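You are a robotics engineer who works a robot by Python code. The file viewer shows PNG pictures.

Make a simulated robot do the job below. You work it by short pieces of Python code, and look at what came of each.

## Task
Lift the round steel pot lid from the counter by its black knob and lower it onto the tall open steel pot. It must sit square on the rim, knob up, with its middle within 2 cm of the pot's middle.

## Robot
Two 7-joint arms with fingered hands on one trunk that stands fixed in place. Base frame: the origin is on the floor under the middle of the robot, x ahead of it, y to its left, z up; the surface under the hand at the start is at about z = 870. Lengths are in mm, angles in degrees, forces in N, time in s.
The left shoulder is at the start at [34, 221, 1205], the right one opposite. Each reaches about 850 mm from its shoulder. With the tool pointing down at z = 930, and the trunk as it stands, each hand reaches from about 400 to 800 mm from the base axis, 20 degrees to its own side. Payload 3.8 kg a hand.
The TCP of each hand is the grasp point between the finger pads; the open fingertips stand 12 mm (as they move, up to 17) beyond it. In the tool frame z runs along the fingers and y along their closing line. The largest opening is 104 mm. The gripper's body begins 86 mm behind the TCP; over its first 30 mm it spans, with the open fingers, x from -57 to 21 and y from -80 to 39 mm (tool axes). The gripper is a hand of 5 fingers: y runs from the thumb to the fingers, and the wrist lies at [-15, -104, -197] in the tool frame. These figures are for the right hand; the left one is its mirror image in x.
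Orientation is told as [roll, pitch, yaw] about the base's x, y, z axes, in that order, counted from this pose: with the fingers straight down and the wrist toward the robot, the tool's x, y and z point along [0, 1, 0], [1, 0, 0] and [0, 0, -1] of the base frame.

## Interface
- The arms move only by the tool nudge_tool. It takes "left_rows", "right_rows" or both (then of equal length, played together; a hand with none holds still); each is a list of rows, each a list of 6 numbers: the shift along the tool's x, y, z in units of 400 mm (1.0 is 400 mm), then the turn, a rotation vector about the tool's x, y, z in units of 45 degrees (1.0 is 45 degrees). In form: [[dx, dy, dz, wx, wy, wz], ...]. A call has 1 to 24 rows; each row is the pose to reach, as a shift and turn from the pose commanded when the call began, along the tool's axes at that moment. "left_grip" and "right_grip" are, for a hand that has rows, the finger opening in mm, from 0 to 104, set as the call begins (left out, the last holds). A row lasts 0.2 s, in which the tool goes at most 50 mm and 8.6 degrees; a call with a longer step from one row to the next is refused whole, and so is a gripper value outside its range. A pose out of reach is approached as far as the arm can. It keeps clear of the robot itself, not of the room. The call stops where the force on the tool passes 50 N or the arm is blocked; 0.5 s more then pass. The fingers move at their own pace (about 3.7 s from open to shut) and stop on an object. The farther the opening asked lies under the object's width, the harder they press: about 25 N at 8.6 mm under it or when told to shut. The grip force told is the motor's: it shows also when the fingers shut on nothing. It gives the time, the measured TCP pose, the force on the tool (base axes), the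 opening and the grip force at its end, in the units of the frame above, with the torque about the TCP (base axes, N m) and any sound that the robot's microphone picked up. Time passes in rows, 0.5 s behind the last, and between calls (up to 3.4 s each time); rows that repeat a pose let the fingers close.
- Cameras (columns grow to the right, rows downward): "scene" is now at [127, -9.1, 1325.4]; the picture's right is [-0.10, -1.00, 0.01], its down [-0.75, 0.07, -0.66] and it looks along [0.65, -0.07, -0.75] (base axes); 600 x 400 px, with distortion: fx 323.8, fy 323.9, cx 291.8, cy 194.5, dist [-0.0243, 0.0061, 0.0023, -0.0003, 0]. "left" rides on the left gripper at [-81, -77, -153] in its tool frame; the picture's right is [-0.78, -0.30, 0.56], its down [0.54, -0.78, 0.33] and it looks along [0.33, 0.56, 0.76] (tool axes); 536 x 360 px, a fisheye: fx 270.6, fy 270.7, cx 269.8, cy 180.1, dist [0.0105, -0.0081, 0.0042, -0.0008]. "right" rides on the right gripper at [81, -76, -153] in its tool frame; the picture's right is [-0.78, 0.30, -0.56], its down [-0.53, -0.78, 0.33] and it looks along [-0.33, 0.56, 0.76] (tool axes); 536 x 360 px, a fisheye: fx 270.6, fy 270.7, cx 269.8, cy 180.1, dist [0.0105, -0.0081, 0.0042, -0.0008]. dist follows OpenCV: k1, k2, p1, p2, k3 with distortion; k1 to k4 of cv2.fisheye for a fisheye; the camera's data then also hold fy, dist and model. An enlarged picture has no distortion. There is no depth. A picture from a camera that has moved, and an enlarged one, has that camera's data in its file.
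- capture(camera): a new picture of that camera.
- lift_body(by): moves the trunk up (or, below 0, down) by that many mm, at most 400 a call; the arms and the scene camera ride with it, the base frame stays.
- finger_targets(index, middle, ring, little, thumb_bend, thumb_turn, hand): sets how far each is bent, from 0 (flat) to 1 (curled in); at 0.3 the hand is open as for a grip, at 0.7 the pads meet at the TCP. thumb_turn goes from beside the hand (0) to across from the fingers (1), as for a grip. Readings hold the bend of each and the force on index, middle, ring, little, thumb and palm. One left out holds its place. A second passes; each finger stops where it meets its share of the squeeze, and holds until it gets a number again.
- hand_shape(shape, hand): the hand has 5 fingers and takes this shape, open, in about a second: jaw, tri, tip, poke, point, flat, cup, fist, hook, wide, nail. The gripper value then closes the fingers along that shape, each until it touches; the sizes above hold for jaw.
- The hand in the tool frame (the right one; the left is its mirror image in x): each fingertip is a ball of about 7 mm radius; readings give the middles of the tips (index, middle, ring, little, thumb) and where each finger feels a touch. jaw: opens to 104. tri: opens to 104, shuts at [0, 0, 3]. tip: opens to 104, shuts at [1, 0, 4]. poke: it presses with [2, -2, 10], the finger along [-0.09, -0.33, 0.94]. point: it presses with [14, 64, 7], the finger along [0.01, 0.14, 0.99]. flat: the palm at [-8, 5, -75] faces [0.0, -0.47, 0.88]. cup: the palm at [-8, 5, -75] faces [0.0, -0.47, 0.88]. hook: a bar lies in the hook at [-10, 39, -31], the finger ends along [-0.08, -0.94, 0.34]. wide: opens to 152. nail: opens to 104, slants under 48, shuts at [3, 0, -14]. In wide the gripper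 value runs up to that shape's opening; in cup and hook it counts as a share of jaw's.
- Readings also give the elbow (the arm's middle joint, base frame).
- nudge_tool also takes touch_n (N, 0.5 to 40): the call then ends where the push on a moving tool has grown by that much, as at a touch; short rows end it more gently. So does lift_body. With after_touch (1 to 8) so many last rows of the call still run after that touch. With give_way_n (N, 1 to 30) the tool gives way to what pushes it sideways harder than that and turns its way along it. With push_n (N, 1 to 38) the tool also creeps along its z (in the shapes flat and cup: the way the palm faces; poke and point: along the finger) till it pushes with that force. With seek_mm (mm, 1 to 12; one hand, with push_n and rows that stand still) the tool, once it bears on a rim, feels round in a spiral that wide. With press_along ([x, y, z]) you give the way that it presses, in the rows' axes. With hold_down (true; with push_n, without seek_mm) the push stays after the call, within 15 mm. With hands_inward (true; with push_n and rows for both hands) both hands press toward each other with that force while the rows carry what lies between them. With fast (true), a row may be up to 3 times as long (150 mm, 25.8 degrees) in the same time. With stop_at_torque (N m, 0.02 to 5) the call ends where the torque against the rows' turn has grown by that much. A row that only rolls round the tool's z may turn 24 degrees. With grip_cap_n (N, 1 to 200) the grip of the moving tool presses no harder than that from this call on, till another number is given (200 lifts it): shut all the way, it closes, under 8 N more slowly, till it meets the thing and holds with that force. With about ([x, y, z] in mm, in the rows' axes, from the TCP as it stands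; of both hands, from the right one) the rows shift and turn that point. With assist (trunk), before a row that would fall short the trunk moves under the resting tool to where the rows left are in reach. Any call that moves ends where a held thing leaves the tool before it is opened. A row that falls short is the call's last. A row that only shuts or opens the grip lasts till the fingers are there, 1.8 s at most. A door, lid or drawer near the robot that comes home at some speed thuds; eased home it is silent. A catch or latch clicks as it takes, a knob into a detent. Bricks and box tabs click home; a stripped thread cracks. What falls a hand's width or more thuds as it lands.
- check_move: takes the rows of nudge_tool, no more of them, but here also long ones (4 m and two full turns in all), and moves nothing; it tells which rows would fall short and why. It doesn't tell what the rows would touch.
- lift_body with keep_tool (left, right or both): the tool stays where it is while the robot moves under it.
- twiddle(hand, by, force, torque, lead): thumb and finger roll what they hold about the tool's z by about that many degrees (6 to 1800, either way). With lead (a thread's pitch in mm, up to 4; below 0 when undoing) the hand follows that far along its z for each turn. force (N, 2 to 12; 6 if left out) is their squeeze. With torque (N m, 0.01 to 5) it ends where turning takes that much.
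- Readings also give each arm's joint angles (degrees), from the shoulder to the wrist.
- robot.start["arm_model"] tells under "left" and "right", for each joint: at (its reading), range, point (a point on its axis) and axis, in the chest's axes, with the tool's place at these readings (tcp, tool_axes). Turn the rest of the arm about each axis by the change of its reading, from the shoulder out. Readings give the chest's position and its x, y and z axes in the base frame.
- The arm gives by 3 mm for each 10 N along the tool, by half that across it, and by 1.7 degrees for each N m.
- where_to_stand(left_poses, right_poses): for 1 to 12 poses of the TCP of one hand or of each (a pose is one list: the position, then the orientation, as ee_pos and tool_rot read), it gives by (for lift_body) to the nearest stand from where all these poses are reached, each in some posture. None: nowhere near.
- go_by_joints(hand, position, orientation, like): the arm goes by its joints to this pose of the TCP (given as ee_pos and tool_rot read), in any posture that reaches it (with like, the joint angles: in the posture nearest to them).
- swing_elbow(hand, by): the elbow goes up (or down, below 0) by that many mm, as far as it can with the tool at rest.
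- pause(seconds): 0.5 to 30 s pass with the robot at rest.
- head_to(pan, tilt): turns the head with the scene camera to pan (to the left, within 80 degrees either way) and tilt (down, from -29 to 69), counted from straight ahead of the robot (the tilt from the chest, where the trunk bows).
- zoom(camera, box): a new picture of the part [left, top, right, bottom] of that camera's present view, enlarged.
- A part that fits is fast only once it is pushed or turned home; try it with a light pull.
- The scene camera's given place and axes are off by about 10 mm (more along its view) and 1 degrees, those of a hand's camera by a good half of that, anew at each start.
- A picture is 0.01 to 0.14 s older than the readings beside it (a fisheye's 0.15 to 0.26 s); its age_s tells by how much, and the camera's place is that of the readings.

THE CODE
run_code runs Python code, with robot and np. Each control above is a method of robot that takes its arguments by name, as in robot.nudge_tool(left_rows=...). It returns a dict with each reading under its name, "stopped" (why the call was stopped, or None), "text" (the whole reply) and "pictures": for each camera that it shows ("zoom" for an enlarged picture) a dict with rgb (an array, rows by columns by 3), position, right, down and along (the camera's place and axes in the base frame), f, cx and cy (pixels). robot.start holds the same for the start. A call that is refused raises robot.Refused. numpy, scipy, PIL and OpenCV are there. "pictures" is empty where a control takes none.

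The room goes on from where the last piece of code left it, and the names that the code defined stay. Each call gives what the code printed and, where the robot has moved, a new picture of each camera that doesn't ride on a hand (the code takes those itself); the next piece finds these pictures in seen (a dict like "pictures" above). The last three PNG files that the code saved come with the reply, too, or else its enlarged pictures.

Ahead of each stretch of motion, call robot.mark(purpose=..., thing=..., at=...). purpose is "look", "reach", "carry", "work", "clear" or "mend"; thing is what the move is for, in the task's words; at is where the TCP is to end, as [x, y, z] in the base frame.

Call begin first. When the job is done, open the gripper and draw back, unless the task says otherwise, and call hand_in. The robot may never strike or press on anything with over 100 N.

Request:
begin()

```text
The code runs in /workdir/runs/start0.
t: 0.0
left_ee_pos: [576.8, 179.1, 1272.1]
left_tool_rot: [0.0, 0.0, 0.0]
left_wrist_force: [0.8, 0.0, 0.3]
left_ft_torque: [0.01, -0.02, -0.02]
left_gripper_width: 103.8
left_finger_force: 0.1
left_shape: jaw
left_bend: [0.3, 0.3, 0.3, 0.3, 0.3, 0.97]
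left_finger forces: [0.1, 0.0, 0.0, 0.0, 0.1, 0.0]
left_fingertips: [[-5.9, 57.6, 3.2], [11.3, 58.9, 3.9], [28.4, 59.5, 0.4], [43.1, 57.3, -18.5], [0.1, -59.2, 2.2]]
left_joint angles: [97.0, 29.8, -44.8, 80.7, 54.8, -107.3, 33.2]
left_elbow: [299.5, 347.6, 1238.3]
right_ee_pos: [443.4, -222.6, 1270.2]
right_tool_rot: [0.0, 0.1, 0.0]
right_wrist_force: [-0.2, -0.2, -0.4]
right_ft_torque: [-0.03, 0.02, -0.01]
right_gripper_width: 103.7
right_finger_force: 0.0
right_shape: jaw
right_bend: [0.3, 0.3, 0.3, 0.3, 0.3, 0.97]
right_finger forces: [0.0, 0.0, 0.1, 0.0, 0.0, 0.0]
right_fingertips: [[6.9, 58.2, 3.2], [-11.2, 59.3, 3.3], [-27.9, 59.2, 0.3], [-43.4, 57.3, -18.9], [0.2, -58.7, 2.0]]
right_joint angles: [94.3, 50.8, -40.4, 110.6, -106.3, 114.6, -133.8]
right_elbow: [232.6, -438.9, 1227.2]
trunk travel left (down, up): [-280.0, 176.0]
chest position: [-5.3, 0.2, 1208.2]
chest axes: [[0.9965, -0.0004, -0.0834], [0.0004, 1.0, 0.0], [0.0834, -0.0001, 0.9965]]
head pan, tilt: [-5.6, 44.2]
at 0 s; pictures: scene
```

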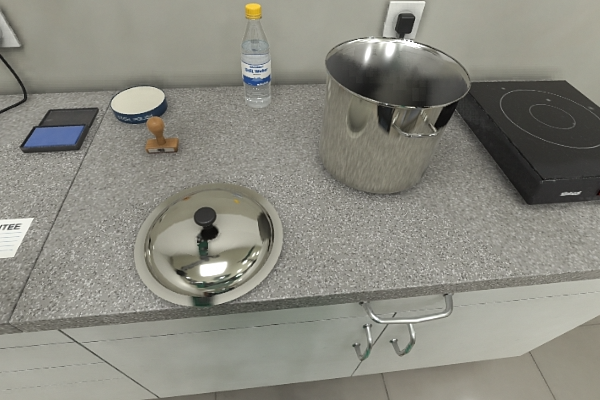

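```python
import numpy as np, cv2
from PIL import Image
print(robot.start.keys())
S=robot.start['pictures']['scene']
print({k:v for k,v in S.items() if k!='rgb'})
print(robot.start['arm_model'])
z1=robot.zoom(camera='scene',box=[120,165,300,315])['pictures']['zoom']
z2=robot.zoom(camera='scene',box=[300,20,490,210])['pictures']['zoom']
for z in (z1,z2): print({k:(v if k!='rgb' else v.shape) for k,v in z.items()})
Image.fromarray(z1['rgb']).save('a.png');Image.fromarray(z2['rgb']).save('b.png')
L=robot.capture(camera='left')['pictures']['left'];R=robot.capture(camera='right')['pictures']['right']
for z in (L,R): print({k:(v if k!='rgb' else v.shape) for k,v in z.items()})
Image.fromarray(np.hstack([L['rgb'],R['rgb']])).save('c.png')
```

```text
dict_keys(['stopped', 'text', 't', 'left_ee_pos', 'left_tool_rot', 'left_wrist_force', 'left_ft_torque', 'left_gripper_width', 'left_finger_force', 'left_shape', 'left_bend', 'left_finger forces', 'left_fingertips', 'left_joint angles', 'left_elbow', 'right_ee_pos', 'right_tool_rot', 'right_wrist_force', 'right_ft_torque', 'right_gripper_width', 'right_finger_force', 'right_shape', 'right_bend', 'right_finger forces', 'right_fingertips', 'right_joint angles', 'right_elbow', 'trunk travel left (down, up)', 'chest position', 'chest axes', 'head pan, tilt', 'pictures', 'arm_model'])
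{'position': array([ 127. ,   -9.1, 1325.4]), 'right': array([-0.0972, -0.9952,  0.0081]), 'down': array([-0.7508,  0.068 , -0.6571]), 'along': array([ 0.6534, -0.0699, -0.7538]), 'f': 323.8, 'cx': 291.8, 'cy': 194.5, 'fy': 323.9, 'dist': array([-0.0243,  0.0061,  0.0023, -0.0003,  0.    ]), 'model': 'radial', 'age_s': 0.11}
{'left': {'at': [96.99, 29.8, -44.83, 80.67, 54.81, -107.29, 33.22], 'range': [[-66.0, 170.0], [-23.0, 147.0], [-147.0, 147.0], [2.0, 144.0], [-164.0, 164.0], [-115.0, 115.0], [-172.0, 172.0]], 'point': [[39.7, 152.1, 0.2], [39.7, 221.1, 0.2], [115.1, 264.7, 9.5], [298.9, 348.2, 53.2], [364.5, 310.7, 131.8], [453.2, 194.0, 300.0], [489.8, 194.0, 259.0]], 'axis': [[0.0, -1.0, 0.0], [-0.1219, 0.0, 0.9925], [-0.8613, -0.497, -0.1058], [0.4358, -0.6154, -0.6568], [-0.3975, 0.5231, -0.7539], [-0.4088, -0.8365, -0.3649], [-0.6662, 0.0002, 0.7458]], 'slides': [False, False, False, False, False, False, False], 'tcp': [573.7, 179.0, 112.1], 'tool_axes': [[0.0002, 1.0, -0.0001], [0.9965, -0.0002, 0.0832], [0.0832, -0.0001, -0.9965]]}, 'right': {'at': [94.31, 50.79, -40.38, 110.62, -106.26, 114.56, -133.81], 'range': [[-66.0, 170.0], [-23.0, 147.0], [-147.0, 147.0], [2.0, 144.0], [-164.0, 164.0], [-115.0, 115.0], [-172.0, 172.0]], 'point': [[39.7, -152.1, 0.2], [39.7, -221.1, 0.2], [94.9, -289.0, 4.4], [236.9, -435.2, 37.8], [279.2, -383.5, 123.9], [322.1, -237.2, 286.7], [358.8, -237.2, 245.7]], 'axis': [[0.0, -1.0, 0.0], [0.0754, 0.0, -0.9972], [0.6304, -0.7748, 0.0477], [-0.6374, -0.4816, 0.6015], [0.1927, 0.6562, 0.7296], [-0.5378, 0.6925, -0.4808], [0.6664, -0.0002, -0.7456]], 'slides': [False, False, False, False, False, False, False], 'tcp': [442.7, -222.2, 98.8], 'tool_axes': [[0.0004, 1.0, 0.0], [0.9965, -0.0004, 0.0835], [0.0835, 0.0, -0.9965]]}}
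{'position': array([ 127. ,   -9.1, 1325.4]), 'right': array([-0.0972, -0.9952,  0.0081]), 'down': array([-0.7508,  0.068 , -0.6571]), 'along': array([ 0.6534, -0.0699, -0.7538]), 'f': 848.6, 'cx': 515.8, 'cy': 78.4, 'age_s': 0.11, 'rgb': (396, 600, 3)}
{'position': array([ 127. ,   -9.1, 1325.4]), 'right': array([-0.0972, -0.9952,  0.0081]), 'down': array([-0.7508,  0.068 , -0.6571]), 'along': array([ 0.6534, -0.0699, -0.7538]), 'f': 662.2, 'cx': 85.3, 'cy': 363.9, 'age_s': 0.11, 'rgb': (396, 600, 3)}
{'position': array([ 499.3,   97.5, 1423.8]), 'right': array([-0.2972, -0.7758, -0.5566]), 'down': array([-0.7767,  0.5355, -0.3316]), 'along': array([ 0.5552,  0.3338, -0.7617]), 'f': 270.6, 'cx': 269.8, 'cy': 180.1, 'fy': 270.7, 'dist': array([ 0.0105, -0.0081,  0.0042, -0.0008]), 'model': 'fisheye', 'age_s': 0.211, 'rgb': (360, 536, 3)}
{'position': array([ 369.2, -141. , 1421. ]), 'right': array([ 0.2952, -0.7766,  0.5566]), 'down': array([-0.778 , -0.5335, -0.3318]), 'along': array([ 0.5546, -0.3351, -0.7617]), 'f': 270.6, 'cx': 269.8, 'cy': 180.1, 'fy': 270.7, 'dist': array([ 0.0105, -0.0081,  0.0042, -0.0008]), 'model': 'fisheye', 'age_s': 0.186, 'rgb': (360, 536, 3)}
at 0 s; pictures: a.png, b.png, c.png
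```

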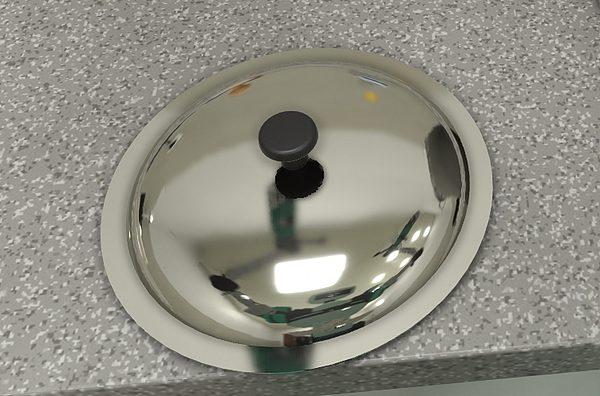

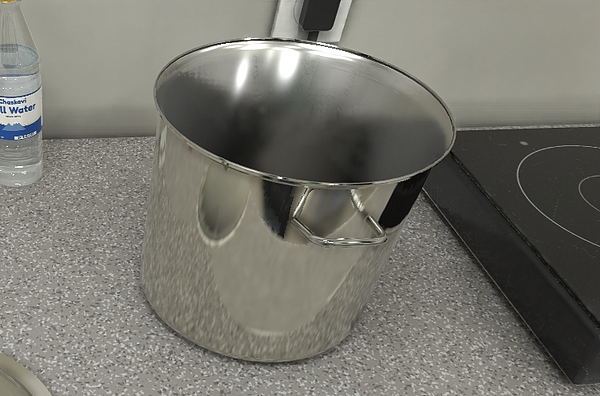

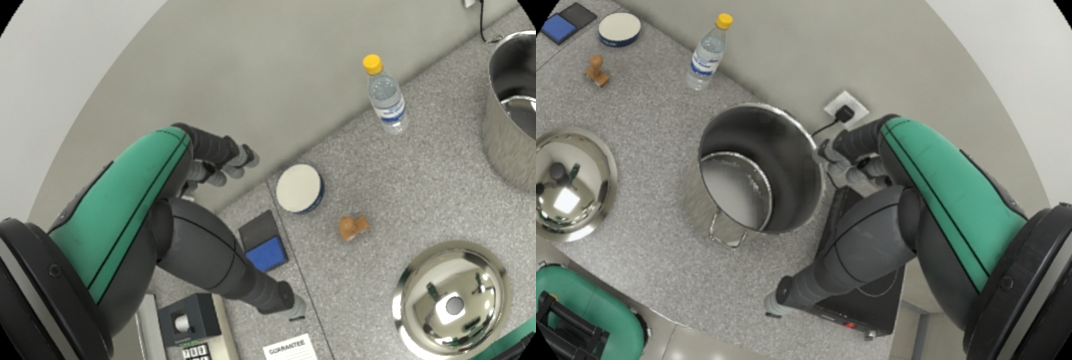

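```python
zl=robot.zoom(camera='left',box=[385,230,525,360])['pictures']['zoom']
zr=robot.zoom(camera='right',box=[140,90,310,260])['pictures']['zoom']
zr2=robot.zoom(camera='right',box=[0,115,120,250])['pictures']['zoom']
for z in (zl,zr,zr2): print({k:(v if k!='rgb' else v.shape) for k,v in z.items()})
Image.fromarray(zl['rgb']).save('a.png');Image.fromarray(zr['rgb']).save('b.png');Image.fromarray(zr2['rgb']).save('c.png')
```

```text
{'position': array([ 499.3,   97.5, 1423.8]), 'right': array([-0.2972, -0.7758, -0.5566]), 'down': array([-0.7767,  0.5355, -0.3316]), 'along': array([ 0.5552,  0.3338, -0.7617]), 'f': 275.4, 'cx': -54.8, 'cy': -54.8, 'age_s': 0.211, 'rgb': (536, 536, 3)}
{'position': array([ 369.2, -141. , 1421. ]), 'right': array([ 0.2952, -0.7766,  0.5566]), 'down': array([-0.778 , -0.5335, -0.3318]), 'along': array([ 0.5546, -0.3351, -0.7617]), 'f': 760.2, 'cx': 414.4, 'cy': 285.1, 'age_s': 0.186, 'rgb': (536, 536, 3)}
{'position': array([ 369.2, -141. , 1421. ]), 'right': array([ 0.2952, -0.7766,  0.5566]), 'down': array([-0.778 , -0.5335, -0.3318]), 'along': array([ 0.5546, -0.3351, -0.7617]), 'f': 550.5, 'cx': 874.9, 'cy': 259.5, 'age_s': 0.186, 'rgb': (536, 536, 3)}
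at 0 s; pictures: a.png, b.png, c.png
```

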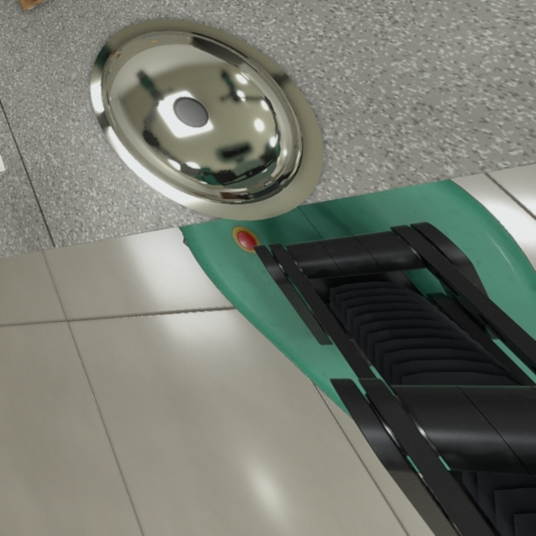

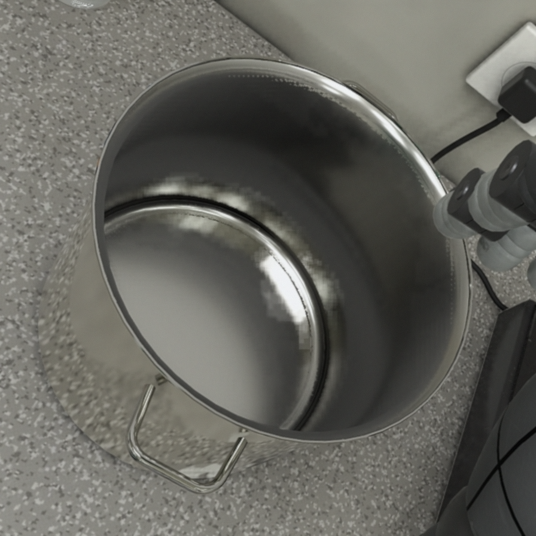

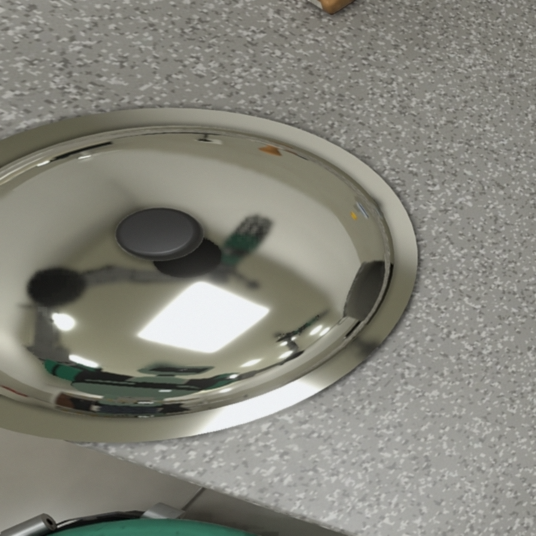

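```python
from scipy.optimize import least_squares
def ray(c,u,v):
    fy=c.get('fy',c['f'])
    if 'model' in c:
        K=np.array([[c['f'],0,c['cx']],[0,fy,c['cy']],[0,0,1]])
        p=np.array([[[u,v]]],float)
        if c['model']=='fisheye': x,y=cv2.fisheye.undistortPoints(p,K,np.array(c['dist'],float))[0,0]
        else: x,y=cv2.undistortPoints(p,K,np.array(c['dist'],float))[0,0]
    else: x,y=(u-c['cx'])/c['f'],(v-c['cy'])/fy
    d=c['along']+x*c['right']+y*c['down']
    return np.array(c['position'],float),d/np.linalg.norm(d)
def proj(c,P):
    P=np.atleast_2d(P)-c['position']
    Q=np.stack([P@c['right'],P@c['down'],P@c['along']],1)
    fy=c.get('fy',c['f'])
    K=np.array([[c['f'],0,c['cx']],[0,fy,c['cy']],[0,0,1]])
    if 'model' in c:
        if c['model']=='fisheye': return cv2.fisheye.projectPoints(Q[None],np.zeros(3),np.zeros(3),K,np.array(c['dist'],float))[0].reshape(-1,2)
        return cv2.projectPoints(Q,np.zeros(3),np.zeros(3),K,np.array(c['dist'],float))[0].reshape(-1,2)
    return np.stack([c['cx']+c['f']*Q[:,0]/Q[:,2],c['cy']+fy*Q[:,1]/Q[:,2]],1)
def onz(c,u,v,z):
    o,d=ray(c,u,v);return o+d*(z-o[2])/d[2]
def tri(rs):
    A=np.zeros((3,3));b=np.zeros(3)
    for o,d in rs:
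        M=np.eye(3)-np.outer(d,d);A+=M;b+=M@o
    p=np.linalg.solve(A,b)
    return p,[round(float(np.linalg.norm(np.cross(p-o,d))),1) for o,d in rs]
rs=[ray(z1,288,133),ray(zl,191,111),ray(zr2,158,231)]
print('knob',tri(rs),tri(rs[:2]),tri(rs[1:]),tri([rs[0],rs[2]]))
lid_s=[(101,235),(110,180),(145,124),(200,80),(260,55),(320,47),(380,55),(440,85),(480,130),(493,195),(478,255),(440,310),(385,348),(330,368),(270,373),(210,364),(150,333),(115,290)]
lid_l=[(90,88),(100,47),(125,25),(165,17),(220,27),(270,57),(305,95),(324,150),(312,193),(285,213),(245,220),(190,208),(135,175),(100,128)]
lid_r=[(0,138),(80,115),(170,107),(250,114),(330,138),(390,180),(418,250),(400,315),(340,378),(260,420),(180,438),(100,443),(20,434)]
pot_s=[(154,93),(170,63),(210,45),(260,38),(320,43),(380,61),(430,90),(456,130),(440,163),(400,180),(340,188),(290,182),(230,166),(180,135)]
pot_r=[(93,205),(102,150),(135,100),(180,68),(240,57),(300,65),(350,88),(400,128),(435,168),(473,290),(462,345),(425,403),(375,433),(320,443),(260,433),(200,405),(150,362),(112,295)]
def fit(obs,z=None,x0=(500,0,900,100)):
    def res(p):
        zz=p[2] if z is None else z
        r=[]
        for c,pts in obs:
            for u,v in pts:
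                q=onz(c,u,v,zz);r.append(np.hypot(q[0]-p[0],q[1]-p[1])-p[3])
        return r
    s=least_squares(res,x0);return s.x.round(1),np.sqrt(np.mean(s.fun**2)).round(2)
for z in (870,880):
  for o in ((z1,lid_s),(zl,lid_l),(zr2,lid_r)): print('lid',z,fit([o],z))
print(fit([(z1,lid_s),(zl,lid_l),(zr2,lid_r)]))
for z in (1040,1060,1080):
  for o in ((z2,pot_s),(zr,pot_r)): print('pot',z,fit([o],z))
print(fit([(z2,pot_s),(zr,pot_r)]))
print('pot base',fit([(z2,[(141,285),(155,315),(185,340),(225,357),(270,364),(310,358),(340,343)])],870))
print('cap',tri([ray(S,253,6),ray(L,372,61),ray(R,725-536,19)]))
print('stamp',tri([ray(S,155,123),ray(L,348,230),ray(R,595-536,63)]))
print('tin',tri([ray(S,138,100),ray(L,299,187),ray(R,620-536,27)]))
```

```text
knob (array([438.31311488,  88.78868788, 935.00999638]), [2.3, 3.7, 2.7]) (array([438.64787984,  87.74969488, 932.18008009]), [2.6, 2.6]) (array([439.15375658,  86.46174526, 944.128352  ]), [1.9, 1.9]) (array([438.66316495,  91.53134061, 932.41544682]), [1.4, 1.4])
lid 870 (array([442.9,  93.8, 899.8, 122.6]), np.float64(1.76))
lid 870 (array([440.2,  85.8, 519. , 120. ]), np.float64(0.7))
lid 870 (array([ 441. ,   96.5, 1013.6,  120.2]), np.float64(0.95))
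lid 880 (array([435.9,  91.5, 899. , 119.9]), np.float64(1.72))
lid 880 (array([441.3,  86. , 900. , 117.8]), np.float64(0.69))
lid 880 (array([439.7,  92.2, 899.9, 118. ]), np.float64(0.93))
(array([439.5,  90.7, 877.3, 119.4]), np.float64(2.97))
pot 1040 (array([ 660.9, -252.5,  945. ,  128.2]), np.float64(2.3))
pot 1040 (array([ 631.5, -231.4,  900. ,  125.5]), np.float64(0.67))
pot 1060 (array([ 623.5, -235.4,  899.8,  119.2]), np.float64(2.13))
pot 1060 (array([ 617.7, -226.6,  900. ,  118.9]), np.float64(0.64))
pot 1080 (array([ 586.1, -218.4,  900. ,  110.2]), np.float64(1.97))
pot 1080 (array([ 604. , -221.9,  900. ,  112.3]), np.float64(0.6))
(array([ 612.3, -227. , 1066.6,  116.6]), np.float64(2.31))
pot base (array([-1.7026257e+06,  9.3454600e+05,  9.0000000e+02,  1.9428126e+06]), np.float64(23.49))
cap (array([ 815.13256811,   -3.04422962, 1097.50465045]), [0.7, 2.1, 1.4])
stamp (array([652.55029903, 193.95445889, 950.63615182]), [3.7, 2.1, 4.3])
tin (array([811.52141228, 268.75701192, 905.60078997]), [9.0, 7.0, 2.3])
at 0 s; pictures: none, as the robot has not moved
```

```python
zk=robot.zoom(camera='scene',box=[175,198,238,248])['pictures']['zoom']
zkl=robot.zoom(camera='left',box=[432,283,478,329])['pictures']['zoom']
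zkr=robot.zoom(camera='right',box=[2,150,48,196])['pictures']['zoom']
for z in (zk,zkl,zkr): print({k:(v if k!='rgb' else v.shape) for k,v in z.items() if k in('f','cx','cy','rgb')})
Image.fromarray(zk['rgb']).resize((1200,792),Image.BICUBIC).save('a.png');Image.fromarray(zkl['rgb']).save('b.png');Image.fromarray(zkr['rgb']).save('c.png')
for yaw in (0,20,35):
    print(yaw,robot.where_to_stand(right_poses=[[440,90,930,0,0,yaw],[440,60,1160,0,0,yaw],[612,-226,1160,0,0,yaw],[612,-226,1115,0,0,yaw]])['text'])
```

```text
{'f': 2555.9, 'cx': 974.5, 'cy': -26.9, 'rgb': (396, 600, 3)}
{'f': 1360.6, 'cx': -982.3, 'cy': -586.0, 'rgb': (536, 536, 3)}
{'f': 1188.7, 'cx': 1800.1, 'cy': 315.9, 'rgb': (536, 536, 3)}
0 by: 0.0
20 by: 0.0
35 by: 0.0
at 0 s; pictures: scene, a.png, b.png, c.png
```

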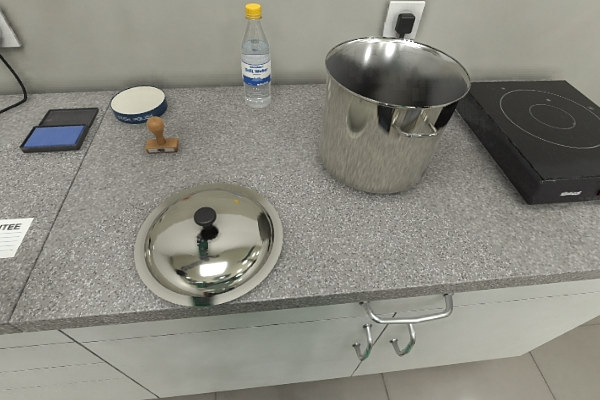

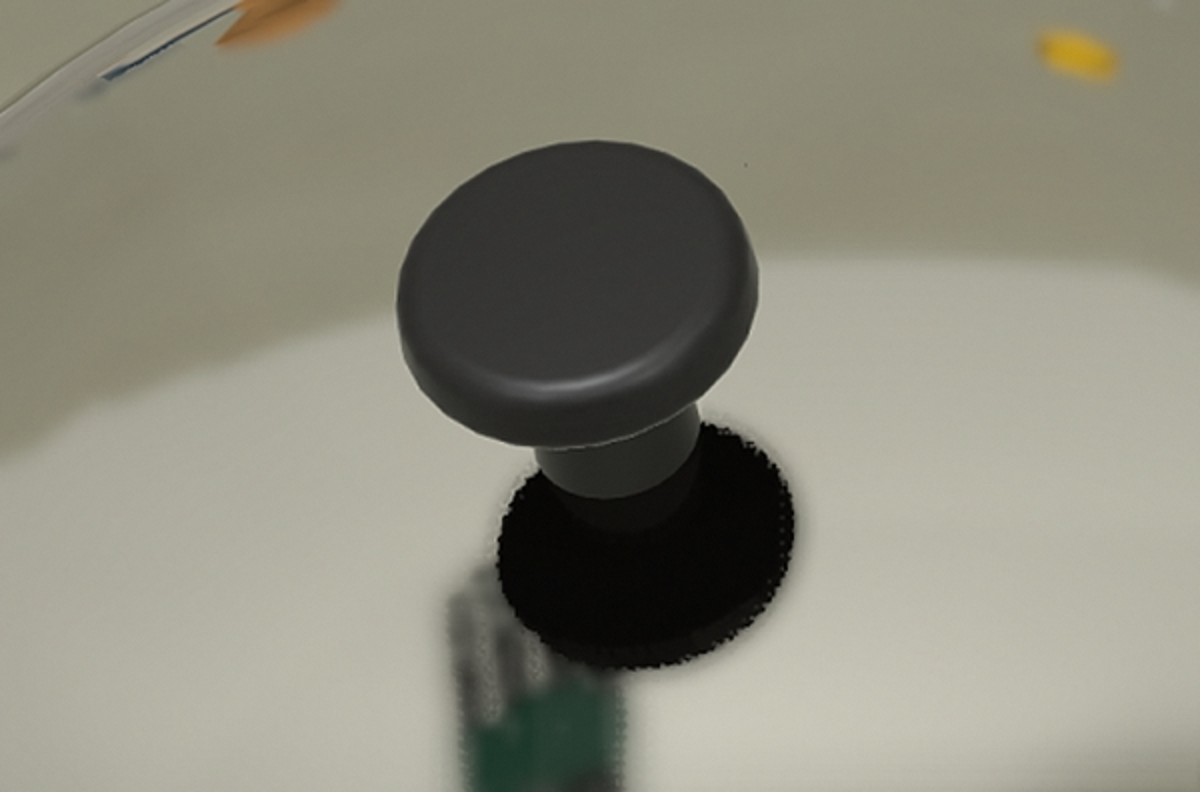

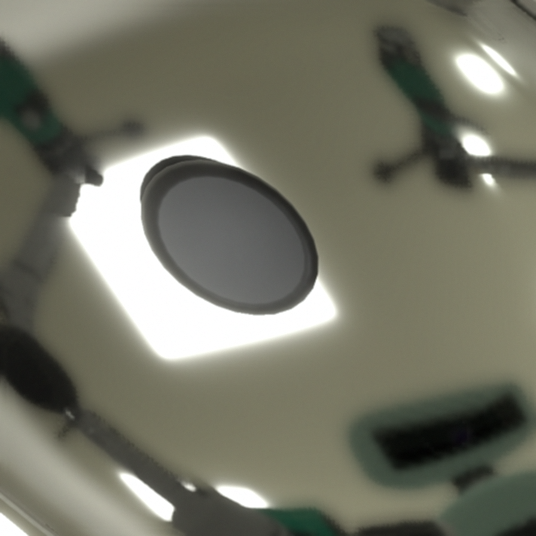

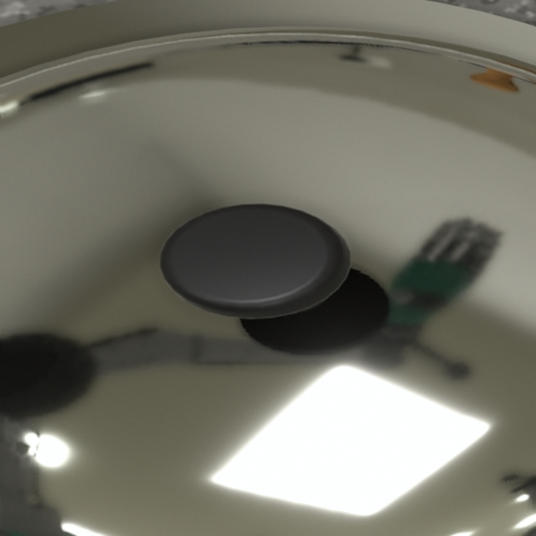

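```python
from scipy.spatial.transform import Rotation as Rot
top=onz(zk,574/2,262/2,936);print(top)
o,d=ray(zk,616/2,432/2)
t=np.dot(top[:2]-o[:2],d[:2])/np.dot(d[:2],d[:2]);print('stem base',o+t*d)
print('disc l',fit([(zkl,[(141,212),(152,178),(195,160),(250,173),(295,210),(318,262),(305,300),(262,314),(205,298),(160,260)])],932,(440,90,900,17)))
R0=np.array([[0,1,0],[1,0,0],[0,0,-1]],float).T
def Rt(rpy): return Rot.from_euler('xyz',rpy,degrees=True).as_matrix()@R0
def rows(p0,rpy0,poses):
    A=Rt(rpy0);out=[]
    for p,rpy in poses:
        d=A.T@(np.array(p,float)-p0);w=Rot.from_matrix(A.T@Rt(rpy)).as_rotvec(degrees=True)
        out.append([float(x) for x in list(d/400)+list(w/45)])
    return out
def bez(P,n,ease=True):
    P=np.array(P,float);ts=np.linspace(0,1,400)
    from math import comb
    k=len(P)-1
    C=sum(comb(k,i)*((1-ts)**(k-i)*ts**i)[:,None]*P[i] for i in range(k+1))
    s=np.r_[0,np.cumsum(np.linalg.norm(np.diff(C,axis=0),axis=1))]
    u=np.arange(1,n+1)/n
    if ease: u=0.3*u+0.7*(3*u**2-2*u**3)
    return np.stack([np.interp(u*s[-1],s,C[:,j]) for j in range(3)],1),u
def show(r,h='right'):
    print('stopped',r['stopped'],'t',r['t'])
    for k,v in r.items():
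        if k.startswith(h) or k in('chest position','sound'): print(k,v)
p0=np.array(robot.start['right_ee_pos']);rp0=[0,0,0]
pts,u=bez([p0,[440,-40,1230],[439,90,1130],[439,90,1005]],15)
print(np.linalg.norm(np.diff(np.vstack([p0,pts]),axis=0),axis=1).round())
for yaw in (15,30):
    rw=rows(p0,rp0,[(p,[0,0,yaw*a]) for p,a in zip(pts,u)]+[([439,90,930],[0,0,yaw]),([439,60,1160],[0,0,yaw]),([612,-226,1160],[0,0,yaw-15]),([612,-226,1115],[0,0,yaw-15])])
    print(robot.check_move(right_rows=rw)['text'])
```

```text
[436.51729398  89.64414383 936.        ]
stem base [436.17388342  90.70792284 908.84129044]
disc l (array([439.3,  86.5, 900. ,  16.4]), np.float64(0.2))
[13. 20. 26. 31. 35. 37. 39. 40. 39. 37. 35. 31. 26. 20. 13.]
every row is in reach
right fingertips at the last pose, as now bent (base frame): [[670.0, -220.0, 1112.0], [671.0, -237.0, 1111.0], [671.0, -254.0, 1115.0], [669.0, -269.0, 1134.0], [553.0, -226.0, 1113.0]]
every row is in reach
right fingertips at the last pose, as now bent (base frame): [[667.0, -205.0, 1112.0], [672.0, -221.0, 1111.0], [677.0, -238.0, 1115.0], [679.0, -253.0, 1134.0], [555.0, -241.0, 1113.0]]
at 0 s; pictures: scene
```

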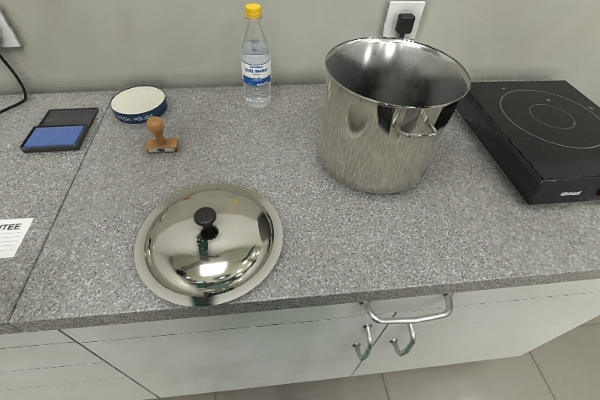

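```python
robot.mark(purpose='reach',thing='black knob of the pot lid',at=[439,90,930])
r=robot.hand_shape(shape='tri',hand='right')
rw=rows(p0,rp0,[(p,[0,0,30*a]) for p,a in zip(pts,u)])
r=robot.nudge_tool(right_rows=rw,right_grip=66)
show(r)
cur=pts[-1].copy();crp=[0,0,30]
R1=robot.capture(camera='right')['pictures']['right']
L1=robot.capture(camera='left')['pictures']['left']
print(proj(R1,[439,90,936]))
Image.fromarray(R1['rgb']).resize((1072,720),Image.BICUBIC).save('a.png')
Image.fromarray(L1['rgb']).resize((1072,720),Image.BICUBIC).save('b.png')
uu,vv=proj(R1,[439,90,930])[0]
zk1=robot.zoom(camera='right',box=[int(uu-45),int(vv-45),int(uu+45),int(vv+45)])['pictures']['zoom']
Image.fromarray(zk1['rgb']).save('c.png');print(proj(zk1,[439,90,936]))
```

```text
stopped None t 4.4
right_ee_pos [441.1, 90.1, 1002.9]
right_tool_rot [0.3, 0.0, 30.0]
right_wrist_force [0.2, -0.7, 0.8]
right_ft_torque [0.0, 0.03, 0.02]
right_gripper_width 64.6
right_finger_force 0.0
right_shape tri
right_bend [0.45, 0.45, 0.95, 0.96, 0.45, 0.99]
right_finger forces [0.0, 0.0, 0.0, 0.0, 0.0, 0.0]
right_fingertips [[7.9, 40.0, 3.8], [-8.6, 39.7, 4.0], [-25.1, -6.3, -55.1], [-36.4, -8.4, -61.1], [-0.6, -41.4, 3.1]]
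right_joint angles [87.0, 21.5, -83.6, 109.8, -127.2, 75.9, -119.9]
right_elbow [314.8, -303.6, 1169.6]
right joints allow a turn about the tool's z of [140.0, -40.0]
chest position [-5.3, 0.3, 1208.4]
[[226.12454269 245.74491972]]
[[302.93097498 245.88843224]]
at 4 s; pictures: scene, a.png, b.png, c.png
```

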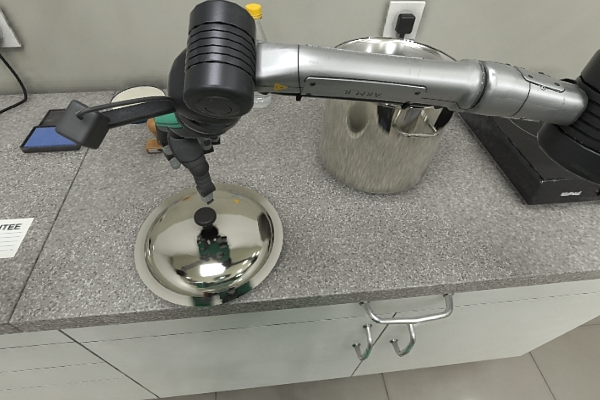

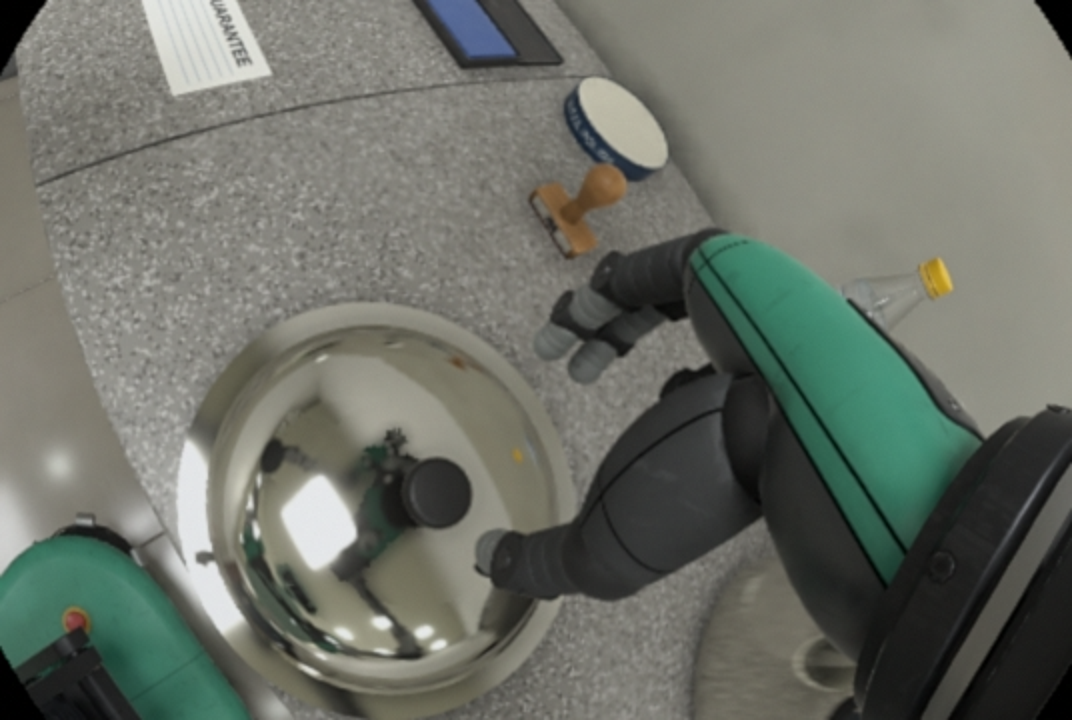

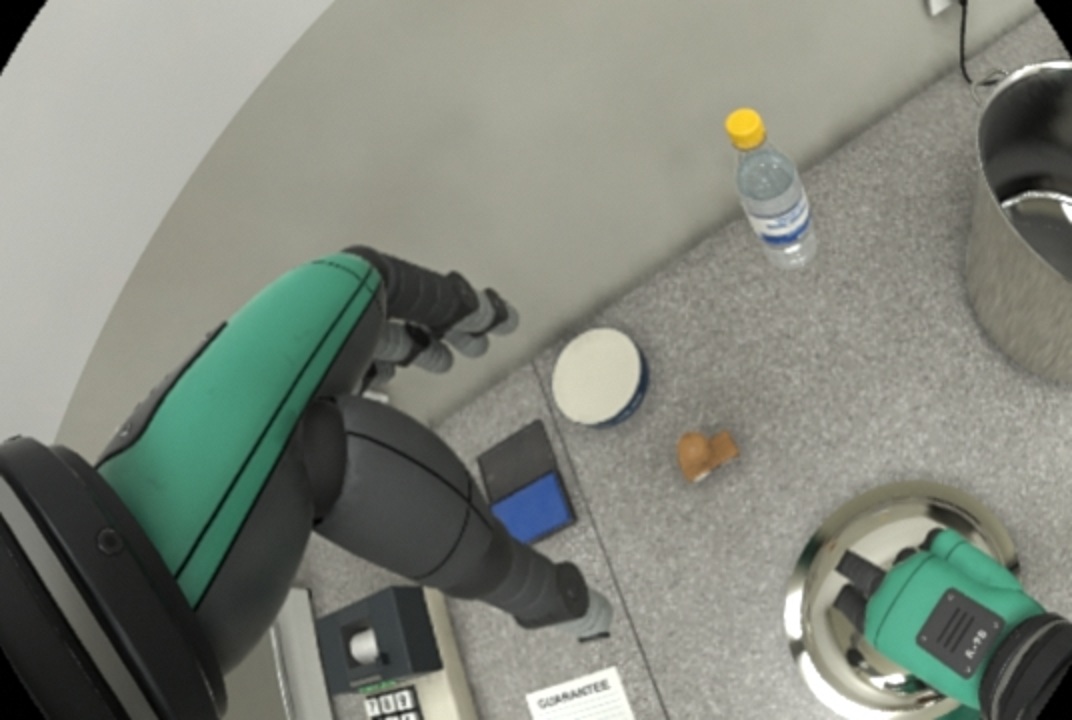

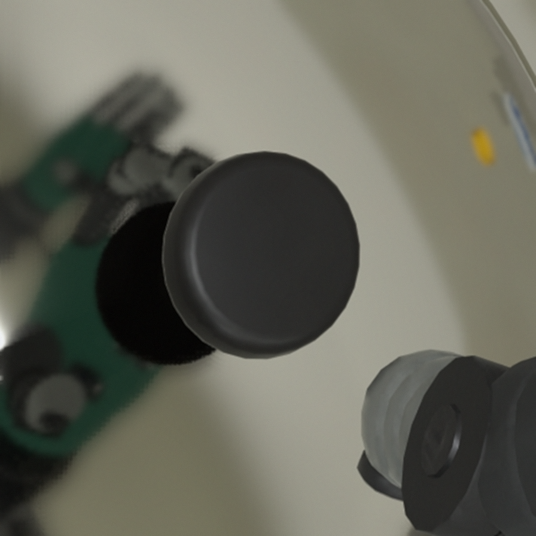

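```python
print(tri([ray(zk1,276,250),ray(zkr,247,254)]))
print(tri([ray(zk1,276,250),ray(zkr,247,254),ray(zk,287,131),ray(zkl,231,238)]))
for z in (930,936,942): print(onz(zk1,276,250,z))
tcp=np.array(r['right_ee_pos']);A=Rt(r['right_tool_rot'])
tips=np.array(r['right_fingertips'])@A.T+tcp
print(proj(R1,tips)*2)
zf=robot.zoom(camera='right',box=[190,140,350,300])['pictures']['zoom']
im=zf['rgb'].copy()
for t_,(a,b) in zip(tips,proj(zf,tips)):
    cv2.circle(im,(int(a),int(b)),int(7*zf['f']/((t_-zf['position'])@zf['along'])),(255,0,0),1)
Image.fromarray(im).resize((1072,1072),Image.BICUBIC).save('a.png')
zlid=robot.zoom(camera='right',box=[80,140,300,360])['pictures']['zoom']
im=zlid['rgb'].copy()
th=np.linspace(0,2*np.pi,90)
def circ(c,r_): return np.stack([c[0]+r_*np.cos(th),c[1]+r_*np.sin(th),c[2]+0*th],1)
for a,b in proj(zlid,circ([439,90,877],119)): cv2.circle(im,(int(a),int(b)),1,(255,0,0),-1)
Image.fromarray(im).resize((1072,1072),Image.BICUBIC).save('b.png')
```

```text
(array([437.20831721,  92.37529048, 933.64362709]), [1.5, 1.5])
(array([437.63210416,  90.05742445, 934.59206606]), [2.8, 2.5, 0.1, 4.1])
[437.35561641  91.31361683 930.        ]
[434.652944    92.11803603 936.        ]
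[431.95027158  92.92245524 942.        ]
[[547.72681329 363.39797087]
 [579.32197342 386.48851341]
 [706.19391249 483.10117955]
 [744.10206768 501.5497425 ]
 [496.02169757 574.12222926]]
at 4 s; pictures: a.png, b.png
```

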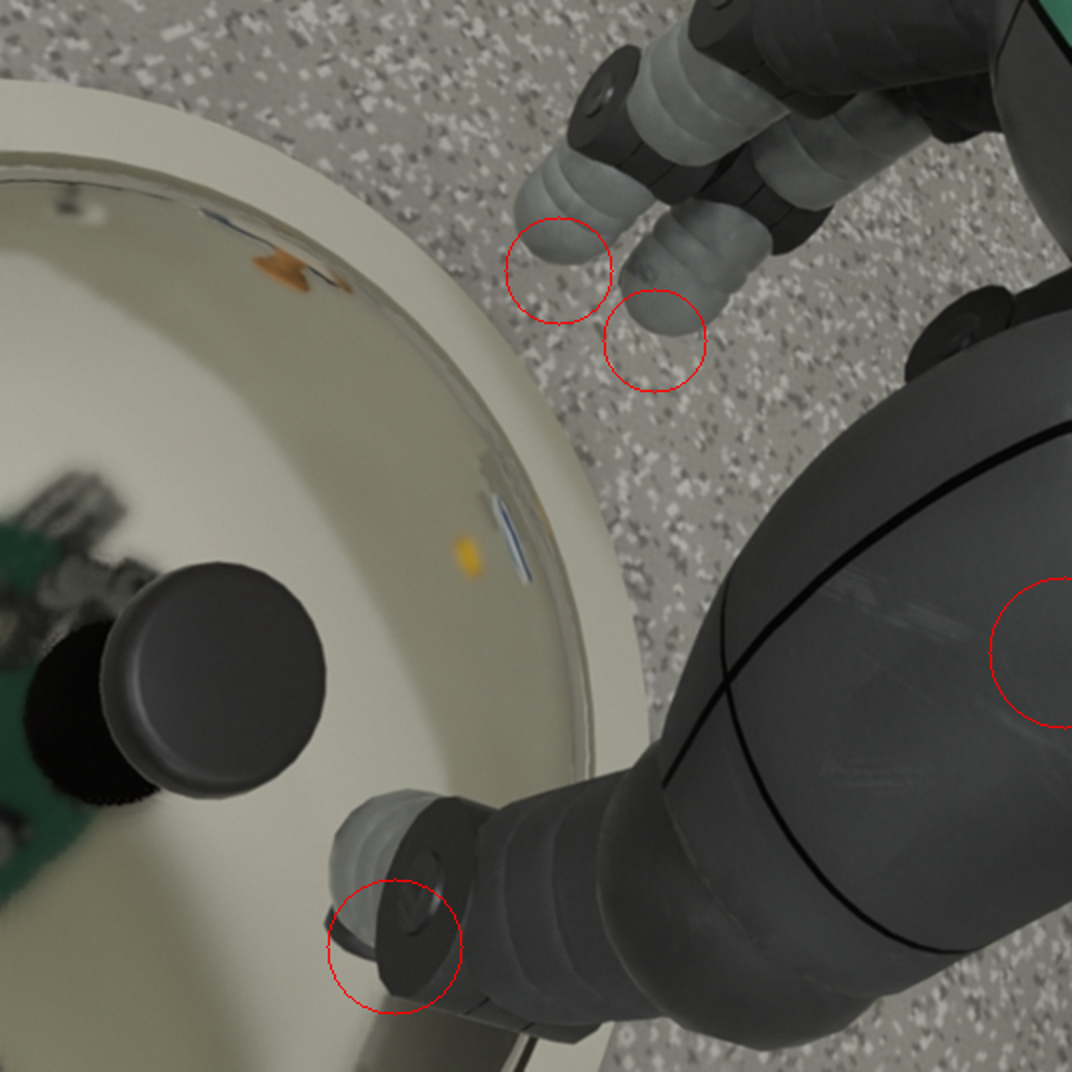

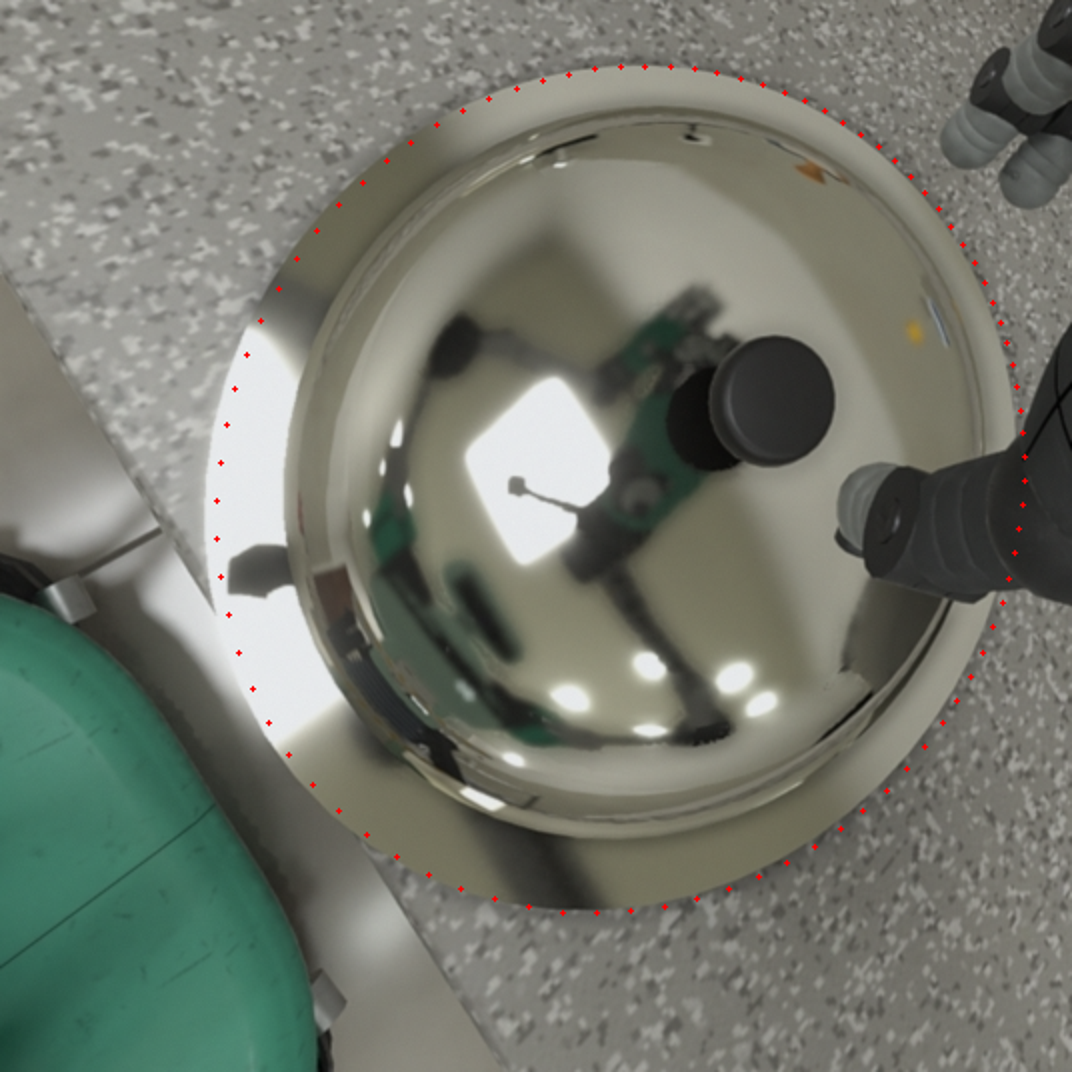

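```python
print(R1['position'],zf['position'],seen['scene']['position'],L1['position'])
zs_t=robot.zoom(camera='scene',box=[140,140,260,240])['pictures']['zoom']
zl_t=robot.zoom(camera='left',box=[150,115,350,335])['pictures']['zoom']
ltips=np.array(r['left_fingertips'])@Rt(r['left_tool_rot']).T+np.array(r['left_ee_pos'])
for nm,zz,tp in (('a',zs_t,tips),('b',zl_t,ltips)):
    im=cv2.resize(zz['rgb'],None,fx=2,fy=2,interpolation=cv2.INTER_CUBIC)
    for t_,(a,b) in zip(tp,proj(zz,tp)):
        cv2.circle(im,(int(2*a),int(2*b)),int(14*zz['f']/((t_-zz['position'])@zz['along'])),(255,0,0),1)
    print((proj(zz,tp)*2).round())
    Image.fromarray(im).save(nm+'.png')
def crop(c,u,v,w=20,s=7):
    im=np.pad(c['rgb'],((w,w),(w,w),(0,0)))[v:v+2*w,u:u+2*w]
    im=cv2.resize(im,None,fx=s,fy=s,interpolation=cv2.INTER_CUBIC)
    cv2.drawMarker(im,(w*s+s//2,w*s+s//2),(255,0,0),cv2.MARKER_CROSS,12,1);return im
Image.fromarray(np.vstack([np.hstack([crop(S,253,7),crop(L,372,61),crop(R,189,19),crop(R1,469,138)]),np.hstack([crop(S,155,124),crop(L,346,223),crop(R,59,63),crop(R1,302,93)]),np.hstack([crop(S,138,100,35,4),crop(L,299,187,35,4),crop(R,84,27,35,4),crop(R1,311,62,35,4)])])).save('c.png')
```

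```text
[ 335.6  121.6 1155.9] [ 335.6  121.6 1155.9] [ 127.    -8.9 1325.6] [ 499.3   97.6 1423.7]
[[437. 235.]
 [523. 201.]
 [657.  55.]
 [720.   6.]
 [680. 495.]]
[[579. 226.]
 [515. 270.]
 [441. 308.]
 [322. 325.]
 [766. 877.]]
at 4 s; pictures: a.png, b.png, c.png
```

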